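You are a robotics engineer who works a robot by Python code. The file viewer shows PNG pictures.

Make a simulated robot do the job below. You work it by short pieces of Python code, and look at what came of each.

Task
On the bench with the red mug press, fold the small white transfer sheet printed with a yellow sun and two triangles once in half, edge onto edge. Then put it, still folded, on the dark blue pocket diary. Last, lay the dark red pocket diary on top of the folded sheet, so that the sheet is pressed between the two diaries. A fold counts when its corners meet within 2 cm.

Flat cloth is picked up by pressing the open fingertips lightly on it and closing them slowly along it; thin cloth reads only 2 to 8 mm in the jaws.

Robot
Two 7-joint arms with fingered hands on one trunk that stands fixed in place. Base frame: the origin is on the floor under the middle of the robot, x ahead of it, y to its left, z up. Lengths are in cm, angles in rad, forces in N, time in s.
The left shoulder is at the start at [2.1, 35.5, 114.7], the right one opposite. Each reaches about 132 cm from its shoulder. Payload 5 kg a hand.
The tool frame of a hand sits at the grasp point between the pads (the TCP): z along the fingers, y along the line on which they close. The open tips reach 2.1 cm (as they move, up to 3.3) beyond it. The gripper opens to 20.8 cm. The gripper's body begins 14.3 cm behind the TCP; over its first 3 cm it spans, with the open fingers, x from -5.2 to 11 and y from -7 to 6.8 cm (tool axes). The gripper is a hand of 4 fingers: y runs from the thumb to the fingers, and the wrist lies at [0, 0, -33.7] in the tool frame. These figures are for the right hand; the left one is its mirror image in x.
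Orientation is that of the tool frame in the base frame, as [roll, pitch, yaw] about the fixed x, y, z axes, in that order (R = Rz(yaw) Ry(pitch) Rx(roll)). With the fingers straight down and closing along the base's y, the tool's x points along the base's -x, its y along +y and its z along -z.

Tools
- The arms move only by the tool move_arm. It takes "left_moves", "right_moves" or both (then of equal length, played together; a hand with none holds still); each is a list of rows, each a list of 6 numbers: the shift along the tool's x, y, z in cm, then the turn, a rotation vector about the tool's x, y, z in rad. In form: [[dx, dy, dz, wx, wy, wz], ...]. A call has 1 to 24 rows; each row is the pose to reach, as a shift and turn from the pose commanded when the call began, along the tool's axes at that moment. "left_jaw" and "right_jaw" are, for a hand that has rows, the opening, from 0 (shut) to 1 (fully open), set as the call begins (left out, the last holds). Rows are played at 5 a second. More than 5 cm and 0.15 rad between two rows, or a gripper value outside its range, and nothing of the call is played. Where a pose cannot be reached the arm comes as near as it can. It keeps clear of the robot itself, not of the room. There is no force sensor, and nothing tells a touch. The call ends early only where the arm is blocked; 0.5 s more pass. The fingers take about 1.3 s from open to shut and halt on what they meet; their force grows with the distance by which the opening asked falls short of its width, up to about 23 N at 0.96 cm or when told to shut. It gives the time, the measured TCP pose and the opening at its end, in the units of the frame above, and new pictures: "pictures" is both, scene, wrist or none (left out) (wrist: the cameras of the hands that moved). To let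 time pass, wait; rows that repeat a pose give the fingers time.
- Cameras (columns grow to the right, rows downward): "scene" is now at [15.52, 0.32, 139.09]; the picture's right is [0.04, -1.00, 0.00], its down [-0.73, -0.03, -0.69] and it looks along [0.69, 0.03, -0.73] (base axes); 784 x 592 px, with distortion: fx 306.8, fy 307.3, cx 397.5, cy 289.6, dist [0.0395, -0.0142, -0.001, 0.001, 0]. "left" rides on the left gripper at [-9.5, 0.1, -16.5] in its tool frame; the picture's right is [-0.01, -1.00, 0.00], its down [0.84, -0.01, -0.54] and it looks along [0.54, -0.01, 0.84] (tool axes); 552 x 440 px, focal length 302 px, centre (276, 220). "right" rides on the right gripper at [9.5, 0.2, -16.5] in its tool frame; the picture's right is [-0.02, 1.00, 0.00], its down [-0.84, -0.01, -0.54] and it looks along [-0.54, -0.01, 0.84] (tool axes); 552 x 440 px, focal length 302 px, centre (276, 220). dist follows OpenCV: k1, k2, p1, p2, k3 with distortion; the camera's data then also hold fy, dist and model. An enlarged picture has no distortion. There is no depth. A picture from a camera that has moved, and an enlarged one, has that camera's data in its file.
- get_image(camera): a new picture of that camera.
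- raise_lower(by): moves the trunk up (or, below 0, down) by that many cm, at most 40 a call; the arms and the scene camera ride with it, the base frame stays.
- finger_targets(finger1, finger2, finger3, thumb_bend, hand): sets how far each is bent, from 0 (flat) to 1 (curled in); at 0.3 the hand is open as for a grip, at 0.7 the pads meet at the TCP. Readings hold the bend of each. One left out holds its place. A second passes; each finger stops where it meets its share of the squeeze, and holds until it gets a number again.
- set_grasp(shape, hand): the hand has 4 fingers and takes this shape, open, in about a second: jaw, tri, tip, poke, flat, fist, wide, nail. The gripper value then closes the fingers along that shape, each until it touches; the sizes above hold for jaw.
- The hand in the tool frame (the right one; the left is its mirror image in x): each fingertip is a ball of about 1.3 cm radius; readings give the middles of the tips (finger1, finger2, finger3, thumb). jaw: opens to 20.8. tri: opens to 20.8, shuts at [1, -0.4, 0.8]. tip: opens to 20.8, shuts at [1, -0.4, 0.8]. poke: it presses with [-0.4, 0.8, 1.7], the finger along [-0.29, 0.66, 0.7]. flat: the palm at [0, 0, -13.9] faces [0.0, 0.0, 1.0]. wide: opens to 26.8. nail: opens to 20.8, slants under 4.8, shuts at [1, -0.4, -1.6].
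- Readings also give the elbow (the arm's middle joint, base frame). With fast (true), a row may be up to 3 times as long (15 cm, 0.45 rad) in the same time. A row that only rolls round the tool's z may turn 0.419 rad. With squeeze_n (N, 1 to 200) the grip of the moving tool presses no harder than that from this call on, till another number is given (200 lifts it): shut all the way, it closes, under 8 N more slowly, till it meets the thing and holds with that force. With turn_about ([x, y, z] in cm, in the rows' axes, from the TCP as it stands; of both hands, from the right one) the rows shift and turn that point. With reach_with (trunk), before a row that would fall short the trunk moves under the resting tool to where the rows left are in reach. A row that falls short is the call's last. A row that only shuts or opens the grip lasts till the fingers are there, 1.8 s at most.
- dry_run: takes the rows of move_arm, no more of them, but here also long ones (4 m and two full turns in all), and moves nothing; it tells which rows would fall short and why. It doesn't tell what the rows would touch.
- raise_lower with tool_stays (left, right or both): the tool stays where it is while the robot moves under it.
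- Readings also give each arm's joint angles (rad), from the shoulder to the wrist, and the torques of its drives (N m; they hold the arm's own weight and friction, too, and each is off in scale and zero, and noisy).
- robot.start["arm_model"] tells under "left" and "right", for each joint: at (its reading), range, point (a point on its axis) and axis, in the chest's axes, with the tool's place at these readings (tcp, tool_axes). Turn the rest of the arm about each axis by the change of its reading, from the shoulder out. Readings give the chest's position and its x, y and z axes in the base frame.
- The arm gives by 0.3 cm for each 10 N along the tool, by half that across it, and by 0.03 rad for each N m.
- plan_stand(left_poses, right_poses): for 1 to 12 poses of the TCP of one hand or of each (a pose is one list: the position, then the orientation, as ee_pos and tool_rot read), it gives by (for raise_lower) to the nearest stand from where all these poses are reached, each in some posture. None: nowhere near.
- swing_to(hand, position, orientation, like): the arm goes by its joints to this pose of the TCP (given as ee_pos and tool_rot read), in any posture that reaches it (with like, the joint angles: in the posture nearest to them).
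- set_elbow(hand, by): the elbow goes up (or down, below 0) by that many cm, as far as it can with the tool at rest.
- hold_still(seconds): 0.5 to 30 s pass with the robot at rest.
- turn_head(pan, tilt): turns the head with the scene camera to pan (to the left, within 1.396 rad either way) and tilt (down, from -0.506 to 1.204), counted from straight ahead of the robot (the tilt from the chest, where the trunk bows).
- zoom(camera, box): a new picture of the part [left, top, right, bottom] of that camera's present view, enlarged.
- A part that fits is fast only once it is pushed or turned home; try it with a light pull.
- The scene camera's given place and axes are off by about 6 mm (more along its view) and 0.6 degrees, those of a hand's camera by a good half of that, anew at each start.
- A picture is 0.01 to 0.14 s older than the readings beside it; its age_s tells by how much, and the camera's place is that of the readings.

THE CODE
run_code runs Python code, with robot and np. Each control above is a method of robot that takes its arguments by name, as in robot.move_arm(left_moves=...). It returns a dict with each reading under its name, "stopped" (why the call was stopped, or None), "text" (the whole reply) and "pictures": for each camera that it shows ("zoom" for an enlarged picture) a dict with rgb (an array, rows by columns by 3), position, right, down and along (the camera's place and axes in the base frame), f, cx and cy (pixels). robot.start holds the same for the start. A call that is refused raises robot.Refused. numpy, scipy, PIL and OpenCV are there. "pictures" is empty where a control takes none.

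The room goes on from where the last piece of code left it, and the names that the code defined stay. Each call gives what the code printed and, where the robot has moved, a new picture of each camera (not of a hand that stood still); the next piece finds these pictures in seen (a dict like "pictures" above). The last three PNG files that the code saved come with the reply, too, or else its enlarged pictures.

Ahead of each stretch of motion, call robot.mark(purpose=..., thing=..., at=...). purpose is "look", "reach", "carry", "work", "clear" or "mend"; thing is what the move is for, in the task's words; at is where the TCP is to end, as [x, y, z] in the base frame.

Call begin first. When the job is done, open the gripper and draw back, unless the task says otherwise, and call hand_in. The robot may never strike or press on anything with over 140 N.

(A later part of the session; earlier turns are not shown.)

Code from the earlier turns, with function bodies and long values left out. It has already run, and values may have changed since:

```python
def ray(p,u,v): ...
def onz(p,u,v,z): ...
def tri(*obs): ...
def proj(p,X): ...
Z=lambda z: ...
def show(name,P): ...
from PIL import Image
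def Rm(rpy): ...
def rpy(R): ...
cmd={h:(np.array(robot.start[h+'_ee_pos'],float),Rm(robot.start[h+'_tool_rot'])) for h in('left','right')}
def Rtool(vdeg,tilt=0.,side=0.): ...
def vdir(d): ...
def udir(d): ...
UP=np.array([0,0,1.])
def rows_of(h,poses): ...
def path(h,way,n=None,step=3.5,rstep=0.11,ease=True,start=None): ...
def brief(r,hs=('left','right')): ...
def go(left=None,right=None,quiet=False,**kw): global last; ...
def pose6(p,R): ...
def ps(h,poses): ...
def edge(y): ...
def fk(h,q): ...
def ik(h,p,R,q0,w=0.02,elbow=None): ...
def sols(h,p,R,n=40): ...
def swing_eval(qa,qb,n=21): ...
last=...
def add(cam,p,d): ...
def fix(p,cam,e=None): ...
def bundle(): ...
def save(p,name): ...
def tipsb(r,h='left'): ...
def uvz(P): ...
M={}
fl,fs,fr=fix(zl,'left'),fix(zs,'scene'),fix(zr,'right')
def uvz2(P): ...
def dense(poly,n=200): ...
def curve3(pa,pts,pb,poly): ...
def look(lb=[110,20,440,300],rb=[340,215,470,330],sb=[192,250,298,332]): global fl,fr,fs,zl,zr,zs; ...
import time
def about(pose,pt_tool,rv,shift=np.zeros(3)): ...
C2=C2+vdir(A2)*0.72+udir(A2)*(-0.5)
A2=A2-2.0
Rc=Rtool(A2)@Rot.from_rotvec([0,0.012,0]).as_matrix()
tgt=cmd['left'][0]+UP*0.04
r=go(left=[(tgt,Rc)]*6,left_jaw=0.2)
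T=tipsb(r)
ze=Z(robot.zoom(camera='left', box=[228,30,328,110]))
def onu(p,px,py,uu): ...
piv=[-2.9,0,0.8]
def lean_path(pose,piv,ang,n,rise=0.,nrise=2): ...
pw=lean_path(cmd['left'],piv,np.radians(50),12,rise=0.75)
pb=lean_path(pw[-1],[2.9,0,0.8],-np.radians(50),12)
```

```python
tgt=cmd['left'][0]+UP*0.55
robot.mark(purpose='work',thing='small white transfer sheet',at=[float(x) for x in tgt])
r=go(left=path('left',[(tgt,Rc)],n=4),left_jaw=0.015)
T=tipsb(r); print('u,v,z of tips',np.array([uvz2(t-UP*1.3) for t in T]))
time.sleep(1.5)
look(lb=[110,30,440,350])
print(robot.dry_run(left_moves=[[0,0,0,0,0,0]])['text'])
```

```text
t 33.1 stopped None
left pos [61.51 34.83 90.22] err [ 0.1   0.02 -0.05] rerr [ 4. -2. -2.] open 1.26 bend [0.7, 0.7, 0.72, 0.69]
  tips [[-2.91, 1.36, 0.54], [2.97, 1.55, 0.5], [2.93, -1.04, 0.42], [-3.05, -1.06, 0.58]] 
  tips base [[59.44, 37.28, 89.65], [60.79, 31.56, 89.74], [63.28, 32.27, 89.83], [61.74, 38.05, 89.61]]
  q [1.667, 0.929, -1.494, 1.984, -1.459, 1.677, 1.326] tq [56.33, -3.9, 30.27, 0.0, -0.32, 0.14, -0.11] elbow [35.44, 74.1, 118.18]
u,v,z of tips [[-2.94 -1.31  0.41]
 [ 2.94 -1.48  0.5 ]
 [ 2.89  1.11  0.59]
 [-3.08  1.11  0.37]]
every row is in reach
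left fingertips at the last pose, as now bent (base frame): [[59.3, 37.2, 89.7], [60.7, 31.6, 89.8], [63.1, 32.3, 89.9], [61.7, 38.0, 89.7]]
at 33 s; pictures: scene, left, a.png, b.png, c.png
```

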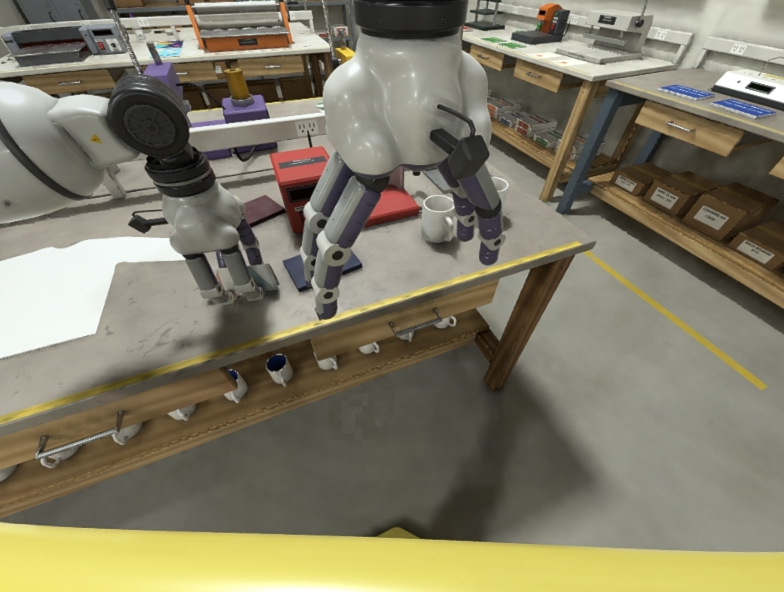

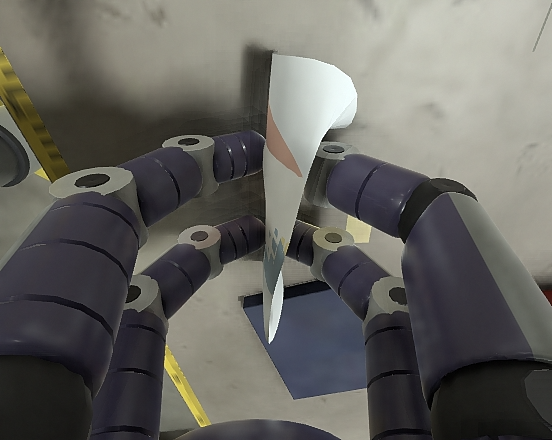

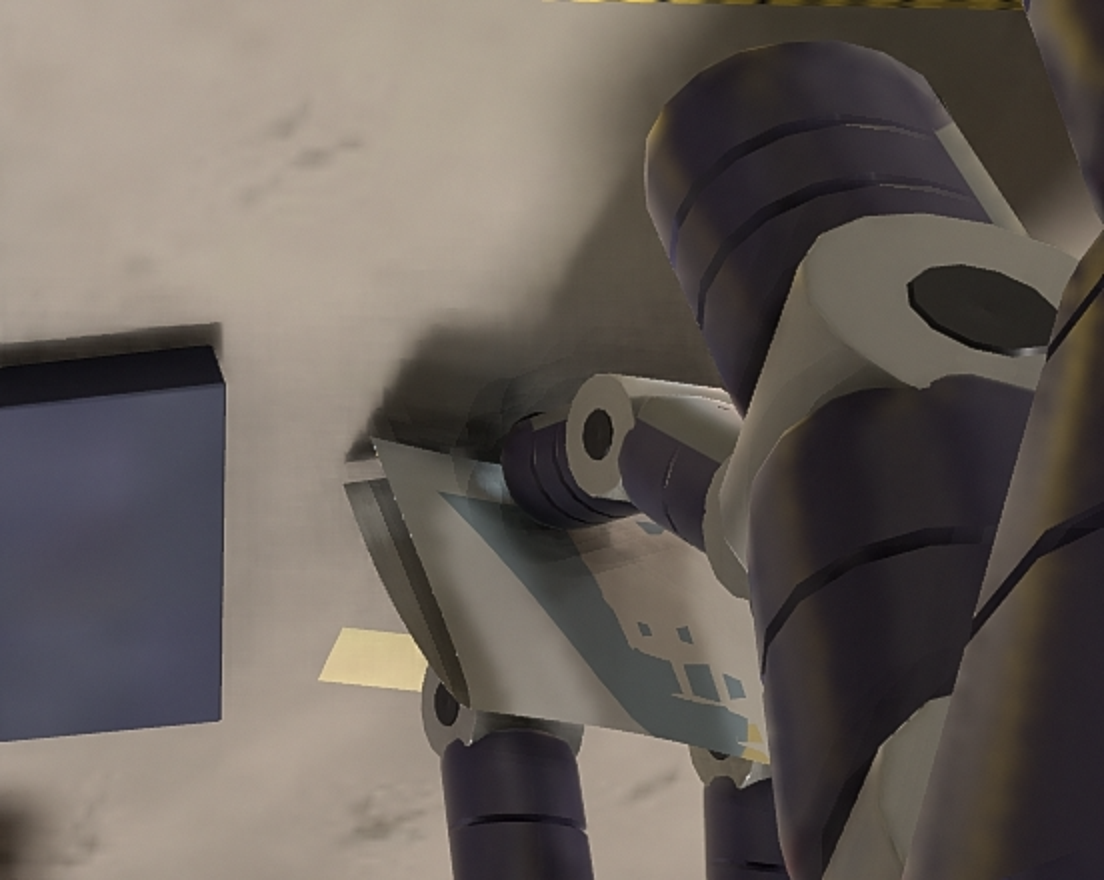

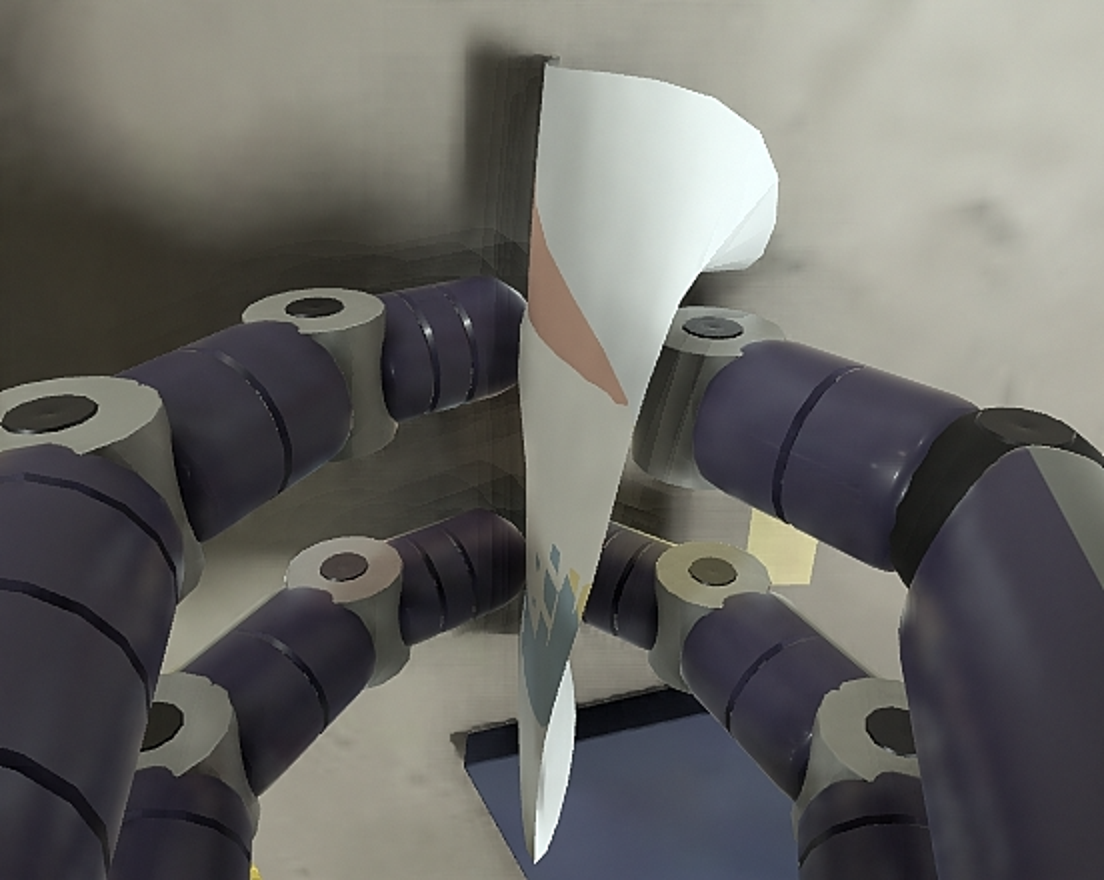

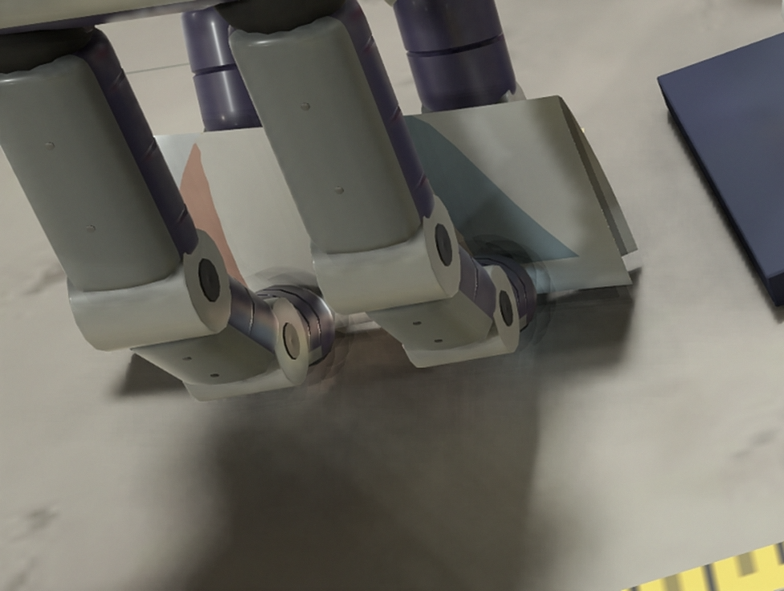

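```python
for n,o in dict(NR=[(fs,630,286),(fr,186,218)],FR=[(fs,637,252),(fr,172,242)],ridgeR=[(fs,559,96),(fr,235,354),(fl,268,432)]).items():
    x,e=tri(*o); M[n]=x; print(n,uvz2(x),e)
print(np.linalg.norm(M['NR']-M['ridgeR']),np.linalg.norm(M['FR']-M['ridgeR']),np.linalg.norm(M['FR']-M['NR']))
ridgeL=np.array([(536,864),(560,740),(583,615),(610,510),(640,400),(680,300),(715,250),(750,215),(778,180)])/2
print('ridge');[print(uvz2(x)) for x in curve3(fs,[(500,102),(420,112),(255,128),(200,133),(160,135)],fl,ridgeL)]
ze=Z(robot.zoom(camera='left', box=[245,35,385,175])); fe=fix(ze,'left')
Image.fromarray(ze['rgb']).resize((1104,880)).save('a.png')
z2_=Z(robot.zoom(camera='scene', box=[190,245,260,315])); save(z2_,'b.png')
```

```text
NR [ 6.66 -0.4   0.28] [0.11, 0.11]
FR [6.85 1.   0.4 ] [0.14, 0.14]
ridgeR [6.7  0.05 7.84] [0.12, 0.14, 0.02]
7.5701742674881505 7.50518316387499 1.422226845240241
ridge
[5.03 0.26 7.61]
[2.75 0.55 7.44]
[-1.93  1.22  7.18]
[-3.52  1.53  7.05]
[-4.7   1.86  6.93]
at 33 s; pictures: a.png, b.png
```

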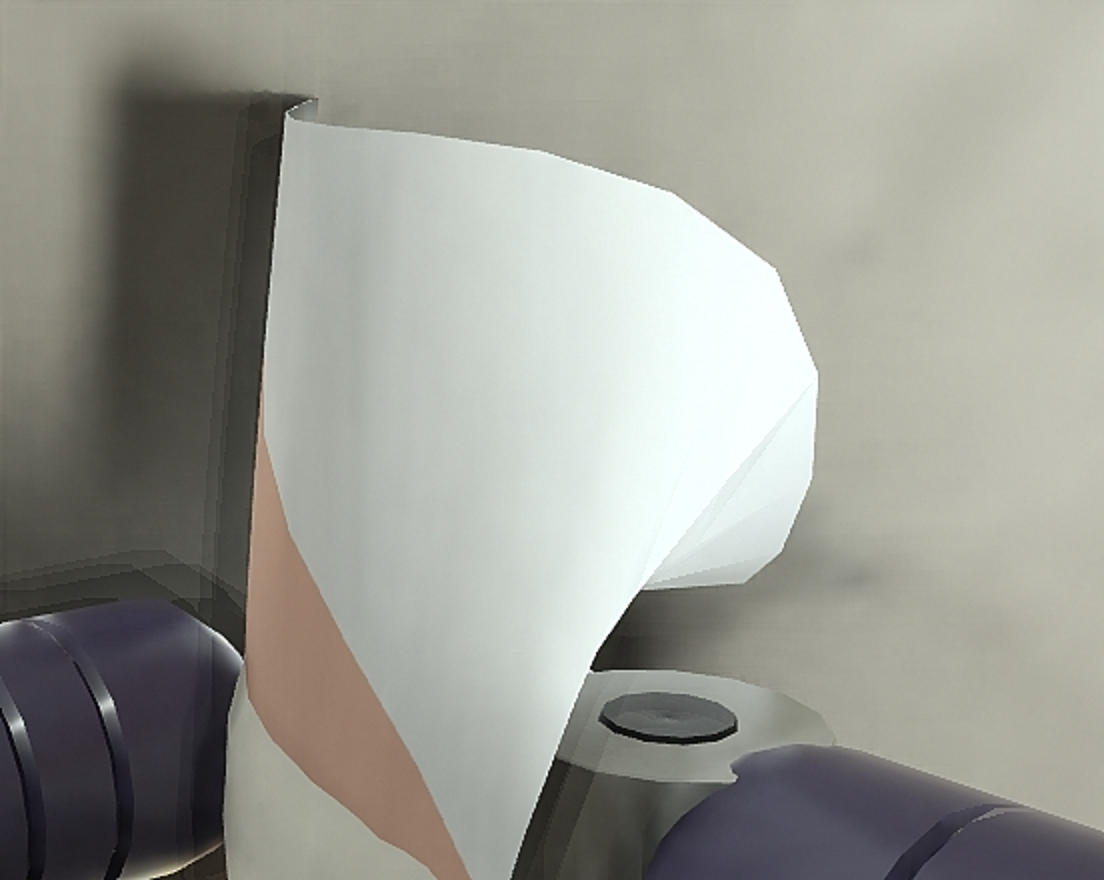

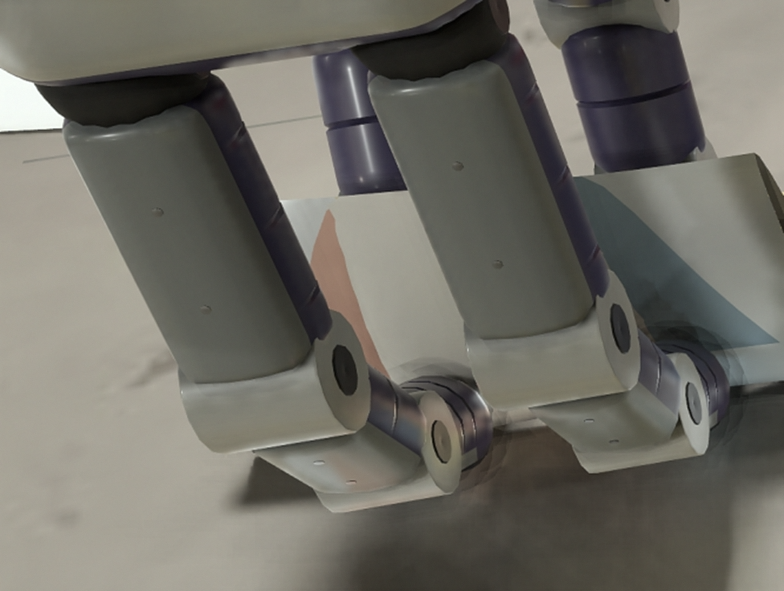

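```python
robot.mark(purpose='work',thing='small white transfer sheet',at=[61.0,36.4,92.4])
r=robot.finger_targets(finger2=0.59,finger3=0.59,hand='left'); brief(r,['left'])
time.sleep(1.0)
look(lb=[110,30,440,350])
```

```text
t 34.4 stopped None
left pos [61.42 34.79 90.34] err [ 0.01 -0.02  0.07] rerr [ 4. -0. -2.] open 1.01 bend [0.7, 0.59, 0.61, 0.69]
  tips [[-2.91, 1.36, 0.54], [2.88, 4.14, 0.85], [2.88, -3.57, 0.77], [-2.94, -1.13, 0.64]] 
  tips base [[59.35, 37.24, 89.76], [58.18, 30.92, 89.51], [65.62, 32.93, 89.62], [61.75, 37.92, 89.67]]
  q [1.667, 0.929, -1.492, 1.983, -1.456, 1.677, 1.325] tq [54.43, -3.42, 28.86, 1.03, 0.05, 0.49, -0.06] elbow [35.44, 74.1, 118.18]
at 36 s; pictures: scene, a.png, b.png, c.png
```

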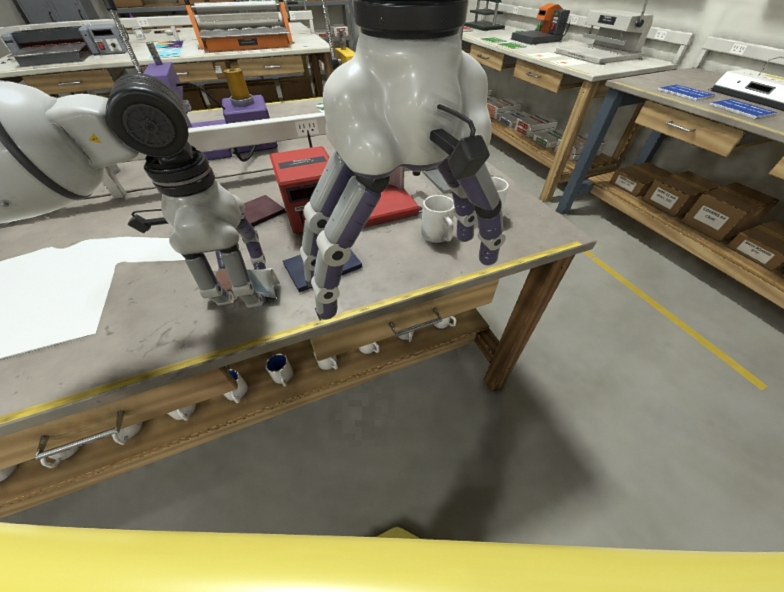

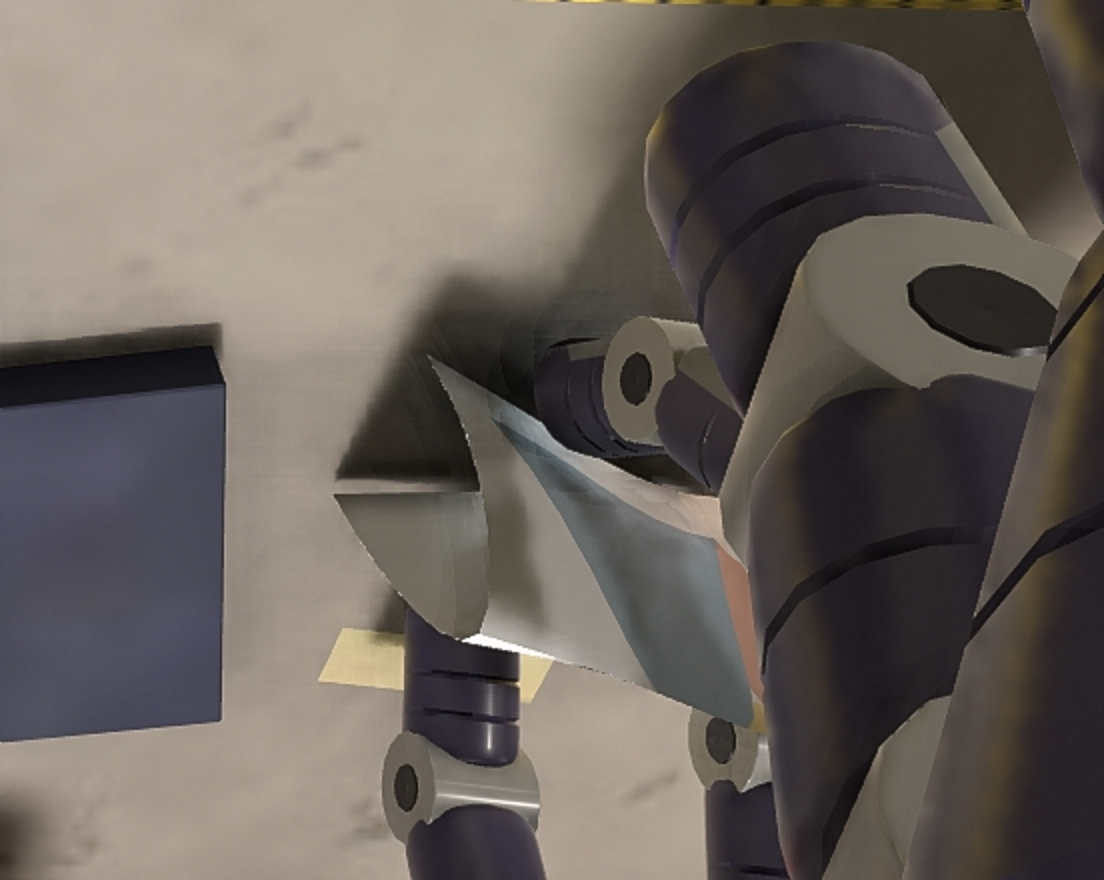

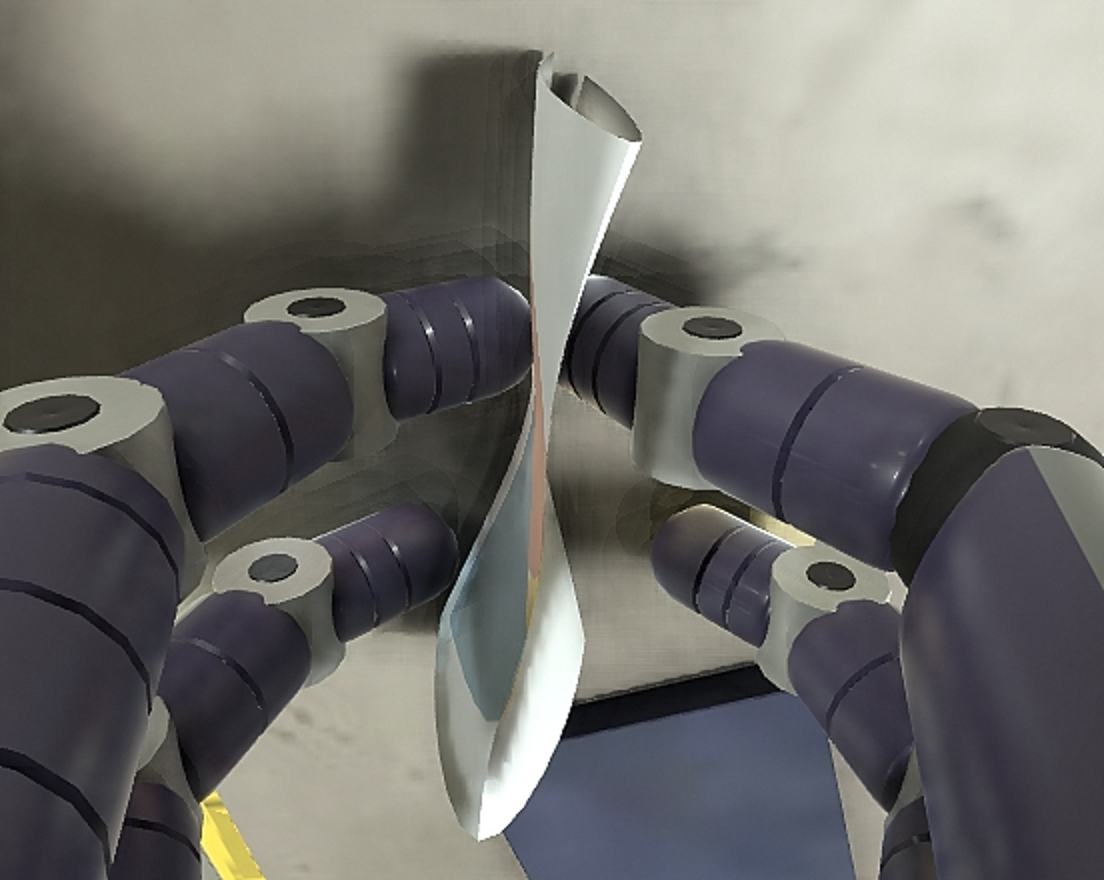

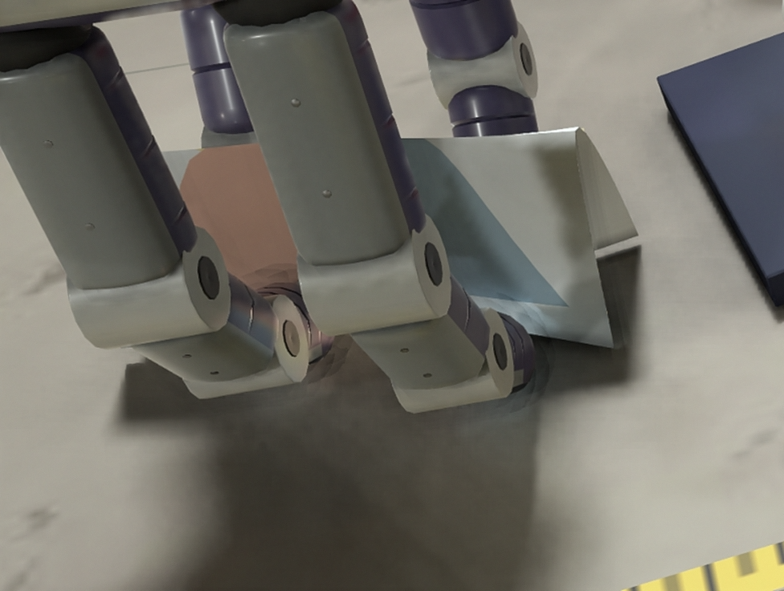

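```python
piv=[-2.92,0,0.6]
pw=lean_path(cmd['left'],piv,np.radians(50),13,rise=0.3,nrise=3)
robot.mark(purpose='work',thing='small white transfer sheet',at=[float(x) for x in pw[-1][0]])
r=go(left=pw)
T=tipsb(r); print('u,v,z of tip centres',np.array([uvz2(t) for t in T]))
time.sleep(0.5)
look(lb=[110,30,440,350])
```

```text
t 38.8 stopped None
left pos [61.01 36.18 92.56] err [-0.01 -0.1  -0.01] rerr [ 3.  3. -2.] open 1.01 bend [0.7, 0.59, 0.59, 0.69]
  tips [[-2.92, 1.43, 0.58], [2.9, 4.26, 0.84], [2.85, -4.08, 0.85], [-2.99, -1.12, 0.55]] 
  tips base [[59.27, 37.15, 89.93], [57.55, 32.67, 94.28], [65.59, 34.87, 94.24], [61.71, 37.88, 89.89]]
  q [1.319, 1.412, -1.309, 2.025, -0.946, 0.958, 0.663] tq [39.11, 7.45, 31.06, 3.41, 2.21, -2.04, -0.06] elbow [13.68, 85.37, 112.51]
u,v,z of tip centres [[-2.86 -1.51  1.99]
 [ 1.02 -4.33  6.34]
 [ 0.97  4.01  6.3 ]
 [-2.93  1.04  1.95]]
at 40 s; pictures: scene, left, a.png, b.png, c.png
```

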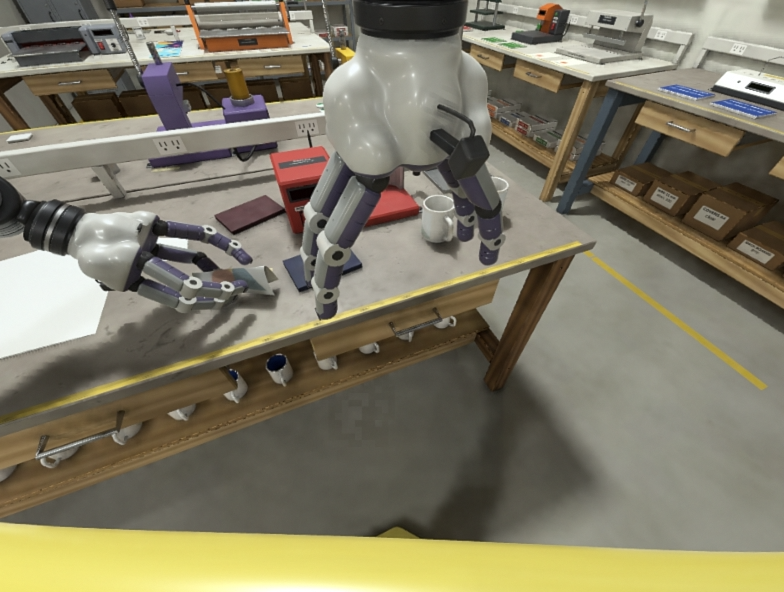

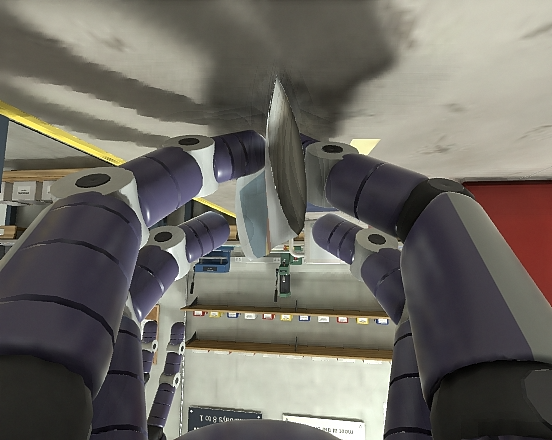

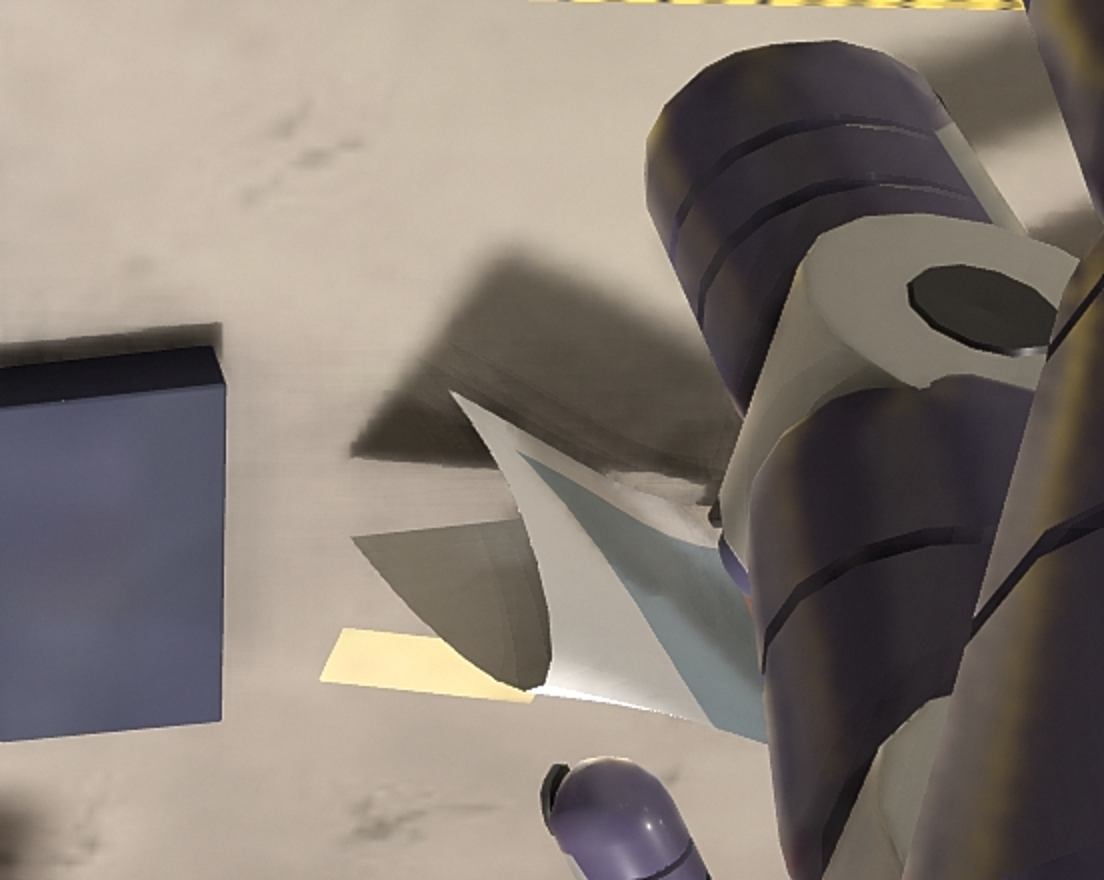

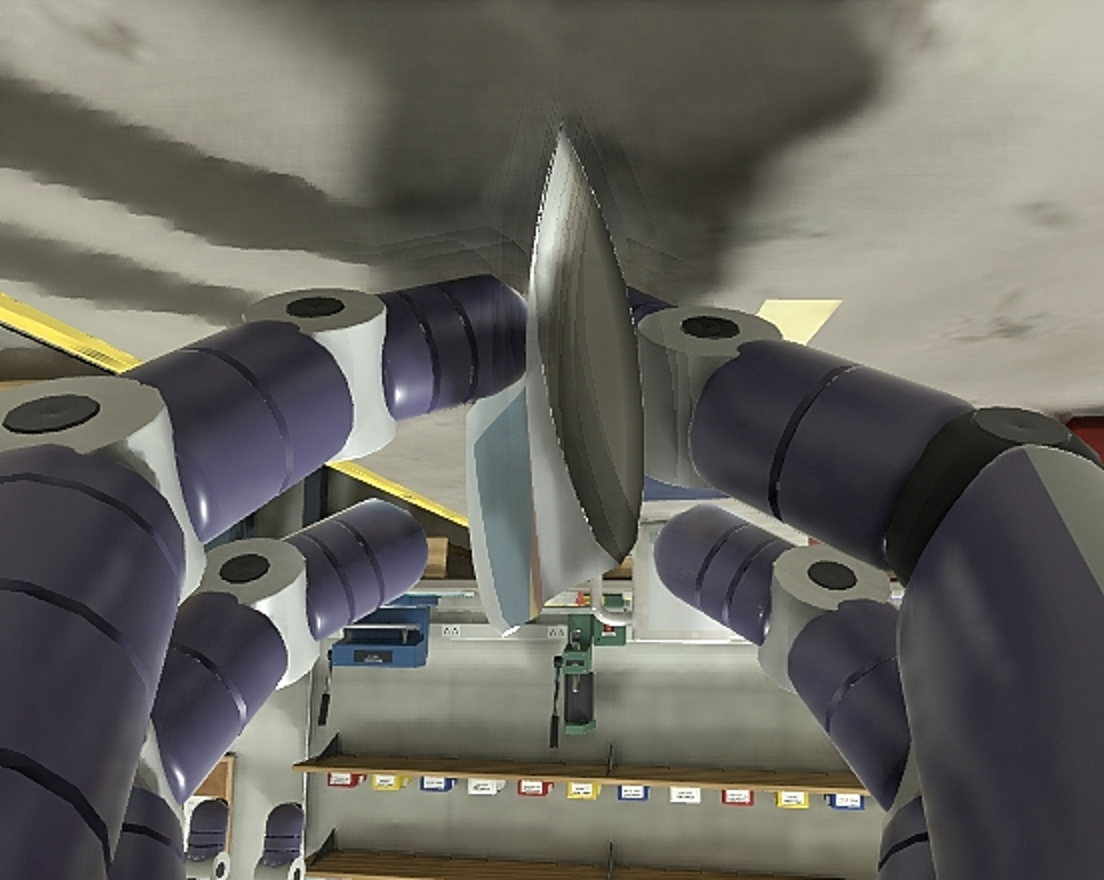

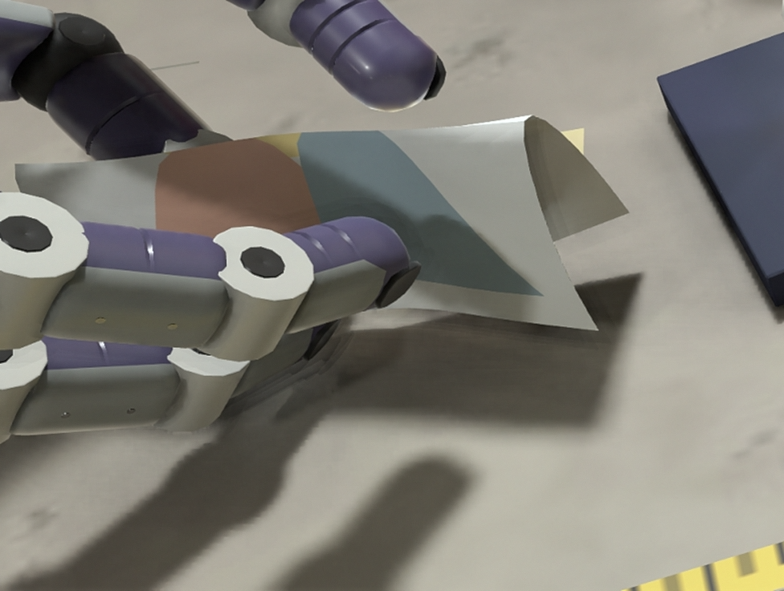

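```python
for n,o in dict(NR=[(fs,598,330),(fr,225,195)],FR=[(fs,629,212),(fr,176,268)],ridgeR=[(fs,531,117),(fr,266,345),(fl,254,318)],ridgeL=[(fs,16,165),(fl,311,283)]).items():
    x,e=tri(*o); M[n]=x; print(n,uvz2(x),e)
mid=(T[1]+T[2])/2
d=M['ridgeR']-M['ridgeL']; L_=np.linalg.norm(d); d/=L_
w=mid-M['ridgeL']; print('len',L_,'along',w@d,'off',uvz2(mid)-uvz2(M['ridgeL']+d*(w@d)))
w=(T[0]+T[3])/2-M['ridgeL']; print('left pair along',w@d,'off',np.linalg.norm(w-d*(w@d)))
```

```text
NR [ 5.91 -2.64  0.92] [0.18, 0.18]
FR [7.03 1.19 1.93] [0.12, 0.12]
ridgeR [ 6.08 -1.05  8.38] [0.31, 0.07, 0.3]
ridgeL [-8.36  1.31  7.2 ] [0.12, 0.12]
len 14.684911973501245 along 9.37393671248995 off [ 0.14  0.04 -1.64]
left pair along 5.205735867414331 off 5.702923859515302
at 40 s; pictures: none, as the robot has not moved
```

```python
pw=lean_path(cmd['left'],piv,np.radians(5),2)
robot.mark(purpose='work',thing='small white transfer sheet',at=[float(x) for x in pw[-1][0]])
r=go(left=pw,quiet=True)
r=robot.finger_targets(finger2=0.78,finger3=0.78,hand='left'); brief(r,['left'])
T=tipsb(r); print('u,v,z of tip centres',np.array([uvz2(t) for t in T]))
time.sleep(1.5)
look(lb=[110,30,440,350])
print(robot.dry_run(left_moves=[[0,0,0,0,0,0]])['text'])
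```

```text
t 41.8 stopped None
left pos [60.98 36.4  92.67] err [ 0.02 -0.11 -0.02] rerr [ 0. -4. -3.] open 1.01 bend [0.7, 0.71, 0.71, 0.69]
  tips [[-2.92, 1.43, 0.58], [2.93, 1.28, 0.03], [2.85, -1.2, 0.02], [-2.99, -1.12, 0.55]] 
  tips base [[59.29, 37.16, 89.94], [60.19, 34.44, 95.07], [62.57, 35.14, 95.0], [61.73, 37.89, 89.89]]
  q [1.274, 1.436, -1.307, 2.012, -0.838, 0.906, 0.546] tq [38.09, 8.81, 32.0, 3.93, 2.13, -1.65, 0.01] elbow [12.3, 85.76, 112.53]
u,v,z of tip centres [[-2.87 -1.49  2.  ]
 [-0.   -1.32  7.13]
 [-0.06  1.16  7.06]
 [-2.94  1.06  1.95]]
every row is in reach
left fingertips at the last pose, as now bent (base frame): [[59.3, 37.2, 90.0], [60.1, 34.6, 95.1], [62.5, 35.2, 95.1], [61.7, 37.9, 90.0]]
at 45 s; pictures: scene, left, a.png, b.png, c.png
```

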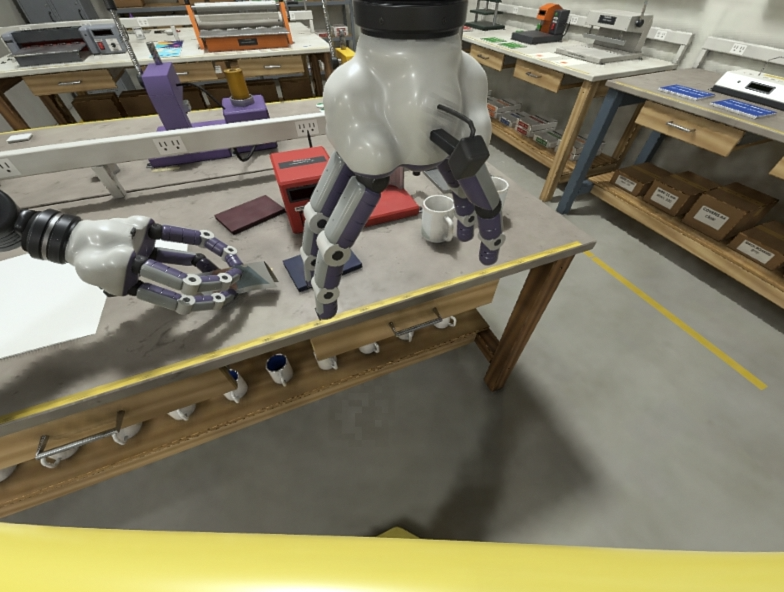

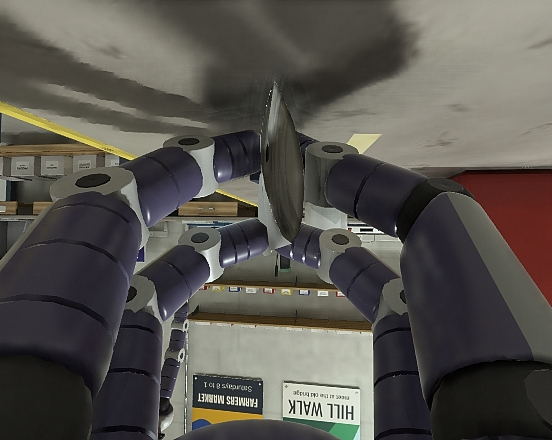

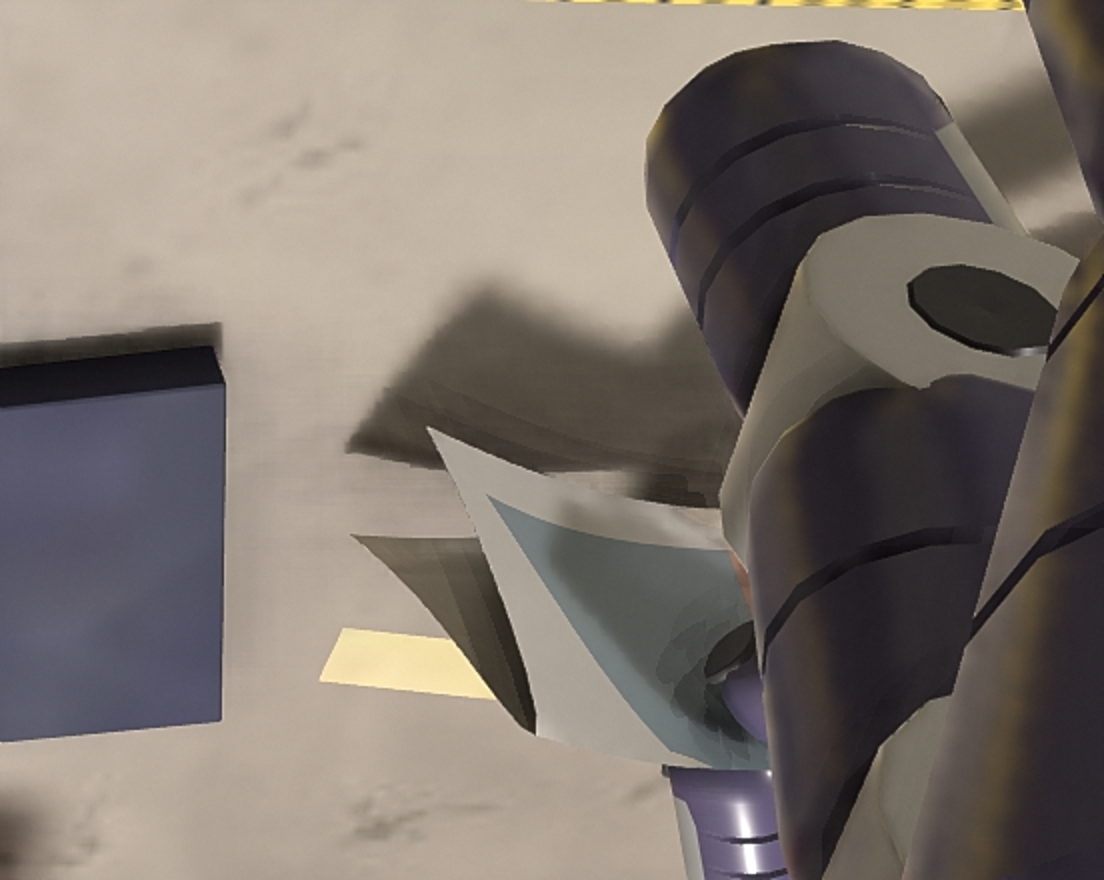

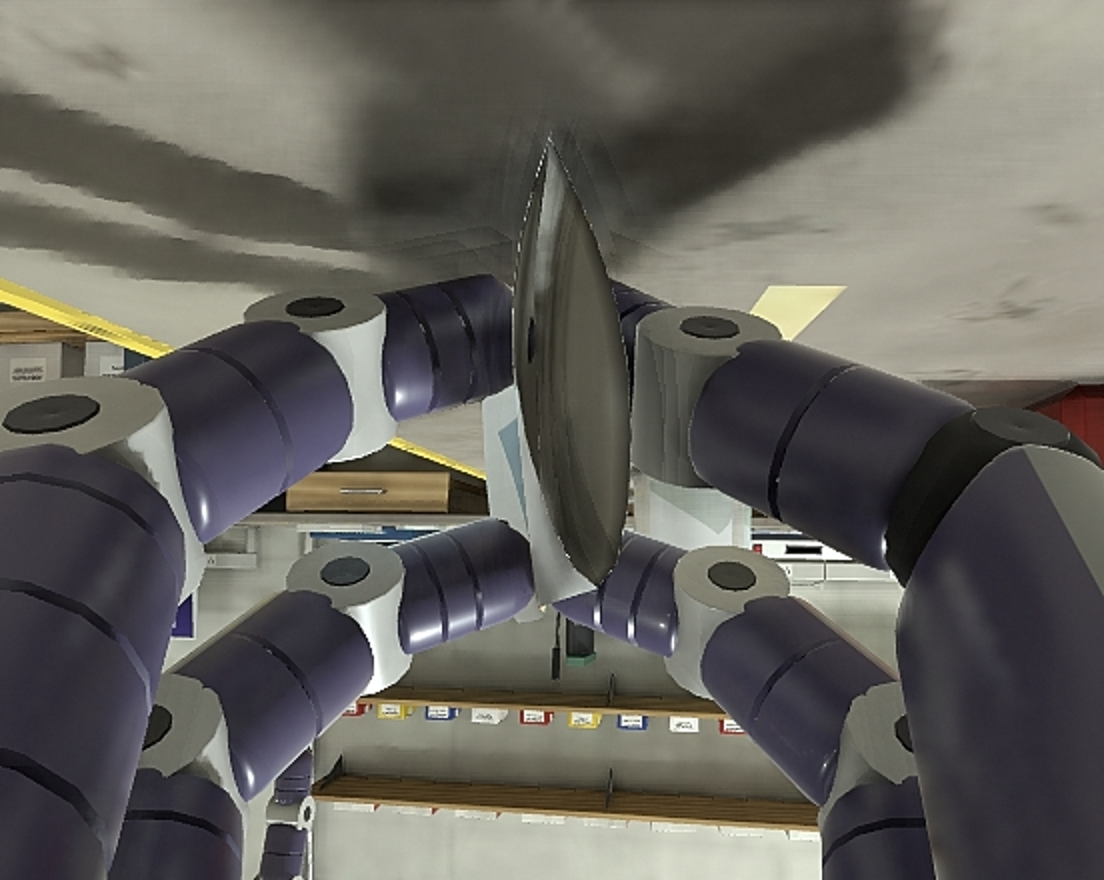

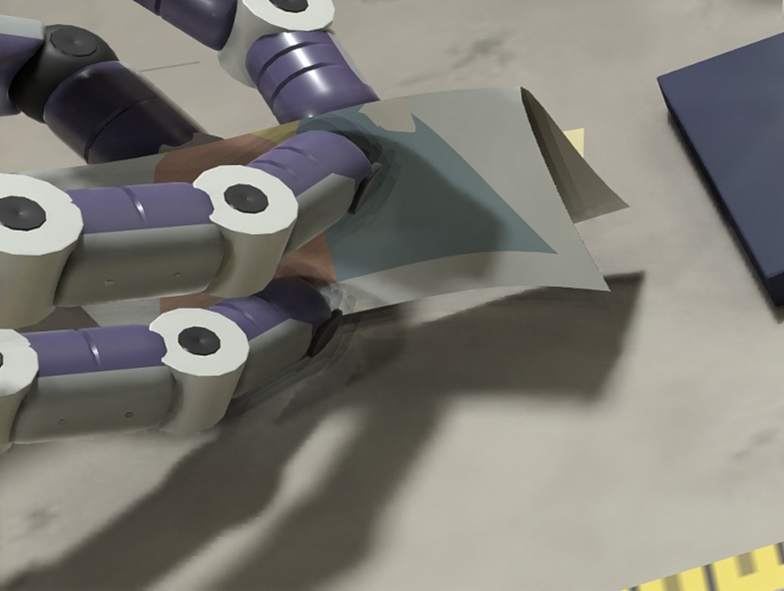

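```python
def dry(h,way,**kw):
    d=robot.dry_run(**{h+'_moves':rows_of(h,way)}); return d['text'].split('\n')[0][:330]
for y in (20,12):
  for hd in (24,33):
    for t in (75,90,105):
        E=edge(y)
        way=[(np.array([50,5,106.]),Rtool(hd-20,25)),(E+UP*13-vdir(hd)*3,Rtool(hd,t)),(E-vdir(hd)*1.5,Rtool(hd,min(t,85))),(np.array([67,17,95.]),Rtool(33,70))]
        print(y,hd,t,dry('right',way))
for t in (-45,-60,-75,-90):
    print('L',t,dry('left',[(cmd['left'][0]+UP*6,cmd['left'][1]),(edge(18)+UP*14+vdir(24)*2-udir(24)*2,Rtool(28,t,55.7))]))
```

```text
20 24 75 right hand would fall short: row 2, 3, 4 (row 2: the arm would meet the robot's body; short by 3.7 cm and 0.244 rad; another posture of the arm reaches the last pose; with reach_with the robot looks for a place from which the rows are in reach)
20 24 90 right hand would fall short: row 2, 3, 4 (row 2: the arm would meet the robot's body; short by 6.6 cm and 0.559 rad; another posture of the arm reaches the last pose; with reach_with the robot looks for a place from which the rows are in reach)
20 24 105 right hand would fall short: row 2, 3, 4 (row 2: the arm would meet the robot's body; short by 8.3 cm and 0.873 rad; another posture of the arm reaches the last pose; with reach_with the robot looks for a place from which the rows are in reach)
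20 33 75 right hand would fall short: row 3, 4 (row 3: the arm would meet the robot's body; short by 2.6 cm and 0.0 rad; another posture of the arm reaches the last pose; with reach_with the robot looks for a place from which the rows are in reach)
20 33 90 right hand would fall short: row 2, 3, 4 (row 2: the arm would meet the robot's body; short by 0.9 cm and 0.087 rad; another posture of the arm reaches the last pose; with reach_with the robot looks for a place from which the rows are in reach)
20 33 105 right hand would fall short: row 2, 3, 4 (row 2: the arm would meet the robot's body; short by 6.8 cm and 0.733 rad; another posture of the arm reaches the last pose; with reach_with the robot looks for a place from which the rows are in reach)
12 24 75 every row is in reach
12 24 90 right hand would fall short: row 2, 3, 4 (row 2: the arm would meet the robot's body; short by 0.4 cm and 0.07 rad; another posture of the arm reaches the last pose; with reach_with the robot looks for a place from which the rows are in reach)
12 24 105 right hand would fall short: row 2, 3, 4 (row 2: the arm would meet the robot's body; short by 3.6 cm and 0.698 rad; another posture of the arm reaches the last pose; with reach_with the robot looks for a place from which the rows are in reach)
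12 33 75 right hand would fall short: row 2, 3, 4 (row 2: joint 4 at its end (1 is at the shoulder); short by 1.0 cm and 0.122 rad; another posture of the arm reaches the last pose; with reach_with the robot looks for a place from which the rows are in reach)
12 33 90 right hand would fall short: row 2, 3, 4 (row 2: joint 4 at its end (1 is at the shoulder); short by 2.6 cm and 0.436 rad; another posture of the arm reaches the last pose; with reach_with the robot looks for a place from which the rows are in reach)
12 33 105 right hand would fall short: row 2, 3, 4 (row 2: joint 4 at its end (1 is at the shoulder); short by 3.5 cm and 0.716 rad; another posture of the arm reaches the last pose; with reach_with the robot looks for a place from which the rows are in reach)
L -45 every row is in reach
L -60 every row is in reach
L -75 every row is in reach
L -90 every row is in reach
at 49 s; pictures: scene
```

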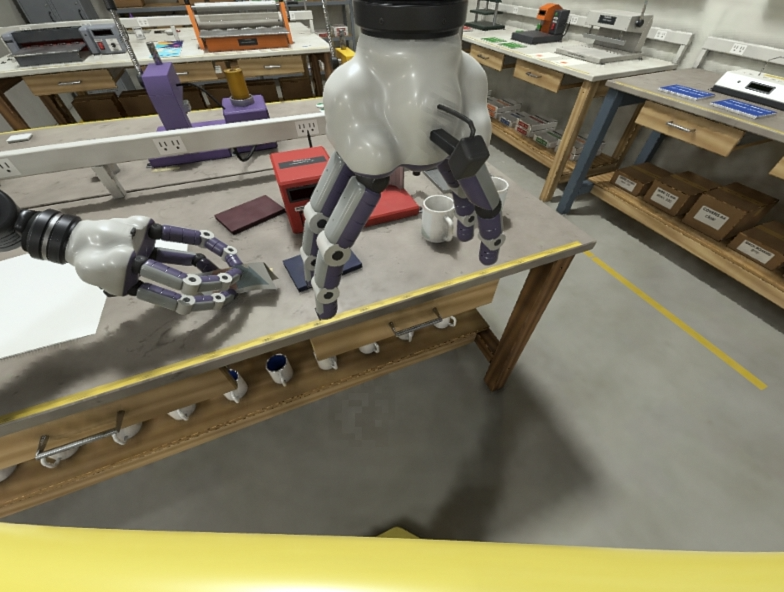

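```python
for n,o in dict(NR=[(fs,610,291),(fr,213,213)],FR=[(fs,630,207),(fr,175,267)],ridgeR=[(fs,521,87),(fr,268,368),(fl,262,311)]).items():
    x,e=tri(*o); M[n]=x; print(n,uvz2(x),e)
pL=np.array(last['left_ee_pos']);RL=Rm(last['left_tool_rot'])
print('left corners on bench',uvz2(onz(fl,274.5,68,88.0)))
M['CL']=onz(fl,274.5,68,88.0)
o,d=ray(fl,299,294); ts=np.linspace(5,25,400); P=o+np.outer(ts,d); k=np.argmin(abs(np.linalg.norm(P-M['ridgeR'],axis=1)-14.9)); M['ridgeL']=P[k]; print('ridgeL',uvz2(P[k]),np.linalg.norm(P[k]-M['CL']))
ST={k:RL.T@(M[k]-pL) for k in('CL','NR','FR','ridgeL','ridgeR')}
for k,v in ST.items(): print(k,v)
ea=ST['ridgeR']-ST['ridgeL']; ea[1]=0; ea/=np.linalg.norm(ea)
ea2=(ST['NR']+ST['FR'])/2-ST['CL']; ea2[1]=0; ea2/=np.linalg.norm(ea2)
print('angles',np.degrees(np.arctan2(ea[2],ea[0])),np.degrees(np.arctan2(ea2[2],ea2[0])))
eb=np.array([ea2[2],0,-ea2[0]])
for nm,t in(('edge pair',[-2.95,0,0.56]),('ridge pair',[2.9,0,0.03])):
    w=np.array(t)-ST['CL']; print(nm,w@ea2,w@eb)
for k,v in ST.items(): print(k,(v-ST['CL'])@ea2,(v-ST['CL'])@eb)
```

```text
NR [ 6.57 -2.18  1.88] [0.08, 0.08]
FR [7.16 1.06 2.14] [0.04, 0.04]
ridgeR [ 5.97 -0.55  8.93] [0.19, 0.15, 0.05]
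left corners on bench [-7.47  0.12  0.06]
ridgeL [-8.76  0.91  7.19] 7.2842401380673785
CL [-7.14 -0.19 -2.14]
NR [2.28 2.17 8.4 ]
FR [ 2.85 -1.07  8.75]
ridgeL [-1.99 -0.98 -7.24]
ridgeR [7.77 0.53 3.93]
angles 48.83539914406203 47.827136560937404
edge pair 4.8182128505462405 1.292033831950105
ridge pair 8.352930309863401 5.983427279828725
CL 0.0 0.0
NR 14.138935989052408 -0.09059814461976053
FR 14.779586817422995 0.09059814461976136
ridgeL -0.3166104186318703 7.23439332090091
ridgeR 14.506458382595872 6.973517411770149
at 49 s; pictures: none, as the robot has not moved
```

```python
ang=np.radians(48.2); ea_t=np.array([np.cos(ang),0,np.sin(ang)]); eb_t=np.array([np.sin(ang),0,-np.cos(ang)]); o_t=np.array([-7.14,0,-2.14])
Fs=np.c_[ea_t,eb_t,np.cross(ea_t,eb_t)]
def L_for(grip,hd,slope,a=11.1,b=1.2):
    ea=udir(hd); eb=vdir(hd)*np.cos(np.radians(slope))-UP*np.sin(np.radians(slope))
    W=np.c_[ea,eb,np.cross(ea,eb)]; R=W@Fs.T
    return (grip-ea*a-eb*b-R@o_t,R)
CB=np.array([71.13,19.78,89.25]); AB=33.3
# bench edge from the calibrated left camera
E=[onz(fix(Lh0,'left'),*uv,87.95) for Lh0,uv in [(robot.start['pictures']['left'],(90,203)),(robot.start['pictures']['left'],(440,218))]]
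print(E)
for y in (12,8,4):
  for dv in (0,5):
    for hd,t in ((24,80),(29,80)):
        G=edge(y)+UP*12+vdir(24)*dv
        RR=Rtool(hd,t)
        way=[(np.array([50,-2,106.]),Rtool(hd-25,30)),(G-RR[:,2]*7,RR),(G-RR[:,2]*0.3,RR),(edge(y)-vdir(24)*1.5,Rtool(24,80)),(CB-vdir(AB)*2.6+udir(AB)*3.6+UP*6,Rtool(AB,70)),(CB-vdir(AB)*2.6+udir(AB)*3.6+UP*2.7,Rtool(AB,62))]
        print(y,dv,hd,t,dry('right',way)[:140],'| L',dry('left',[(cmd['left'][0]+UP*6,cmd['left'][1]),L_for(G,hd,5)])[:100])
```

```text
[array([27.88, 73.94, 87.95]), array([48.5 , 27.46, 87.95])]
12 0 24 80 right hand would fall short: row 2, 3, 4, 5, 6 (row 2: the arm would meet the robot's body; short by 4.8 cm and 0.401 rad; another posture o | L every row is in reach
12 0 29 80 right hand would fall short: row 2, 3, 4, 5, 6 (row 2: joint 4 at its end (1 is at the shoulder); short by 5.5 cm and 0.489 rad; another pos | L every row is in reach
12 5 24 80 right hand would fall short: row 4, 5, 6 (row 4: the arm would meet the robot's body; short by 2.3 cm and 0.0 rad; another posture of the ar | L every row is in reach
12 5 29 80 right hand would fall short: row 4, 5, 6 (row 4: the arm would meet the robot's body; short by 5.1 cm and 0.035 rad; another posture of the  | L every row is in reach
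8 0 24 80 right hand would fall short: row 2, 3, 4, 5, 6 (row 2: joint 4 at its end (1 is at the shoulder); short by 3.6 cm and 0.454 rad; another pos | L every row is in reach
8 0 29 80 right hand would fall short: row 2, 3, 4, 5, 6 (row 2: joint 4 at its end (1 is at the shoulder); short by 4.3 cm and 0.541 rad; another pos | L every row is in reach
8 5 24 80 right hand would fall short: row 4, 5, 6 (row 4: the arm would meet the robot's body; short by 5.2 cm and 0.0 rad; another posture of the ar | L every row is in reach
8 5 29 80 right hand would fall short: row 2, 3, 4, 5, 6 (row 2: joint 4 at its end (1 is at the shoulder); short by 4.4 cm and 0.401 rad; another pos | L every row is in reach
4 0 24 80 right hand would fall short: row 2, 3, 4, 5, 6 (row 2: joint 4 at its end (1 is at the shoulder); short by 3.0 cm and 0.506 rad; another pos | L every row is in reach
4 0 29 80 right hand would fall short: row 2, 3, 4, 5, 6 (row 2: joint 4 at its end (1 is at the shoulder); short by 3.4 cm and 0.576 rad; another pos | L every row is in reach
4 5 24 80 right hand would fall short: row 2, 4, 5, 6 (row 2: joint 4 at its end (1 is at the shoulder); short by 3.6 cm and 0.367 rad; another postur | L every row is in reach
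4 5 29 80 right hand would fall short: row 2, 3, 4, 5, 6 (row 2: joint 4 at its end (1 is at the shoulder); short by 4.4 cm and 0.454 rad; another pos | L every row is in reach
at 54 s; pictures: scene
```

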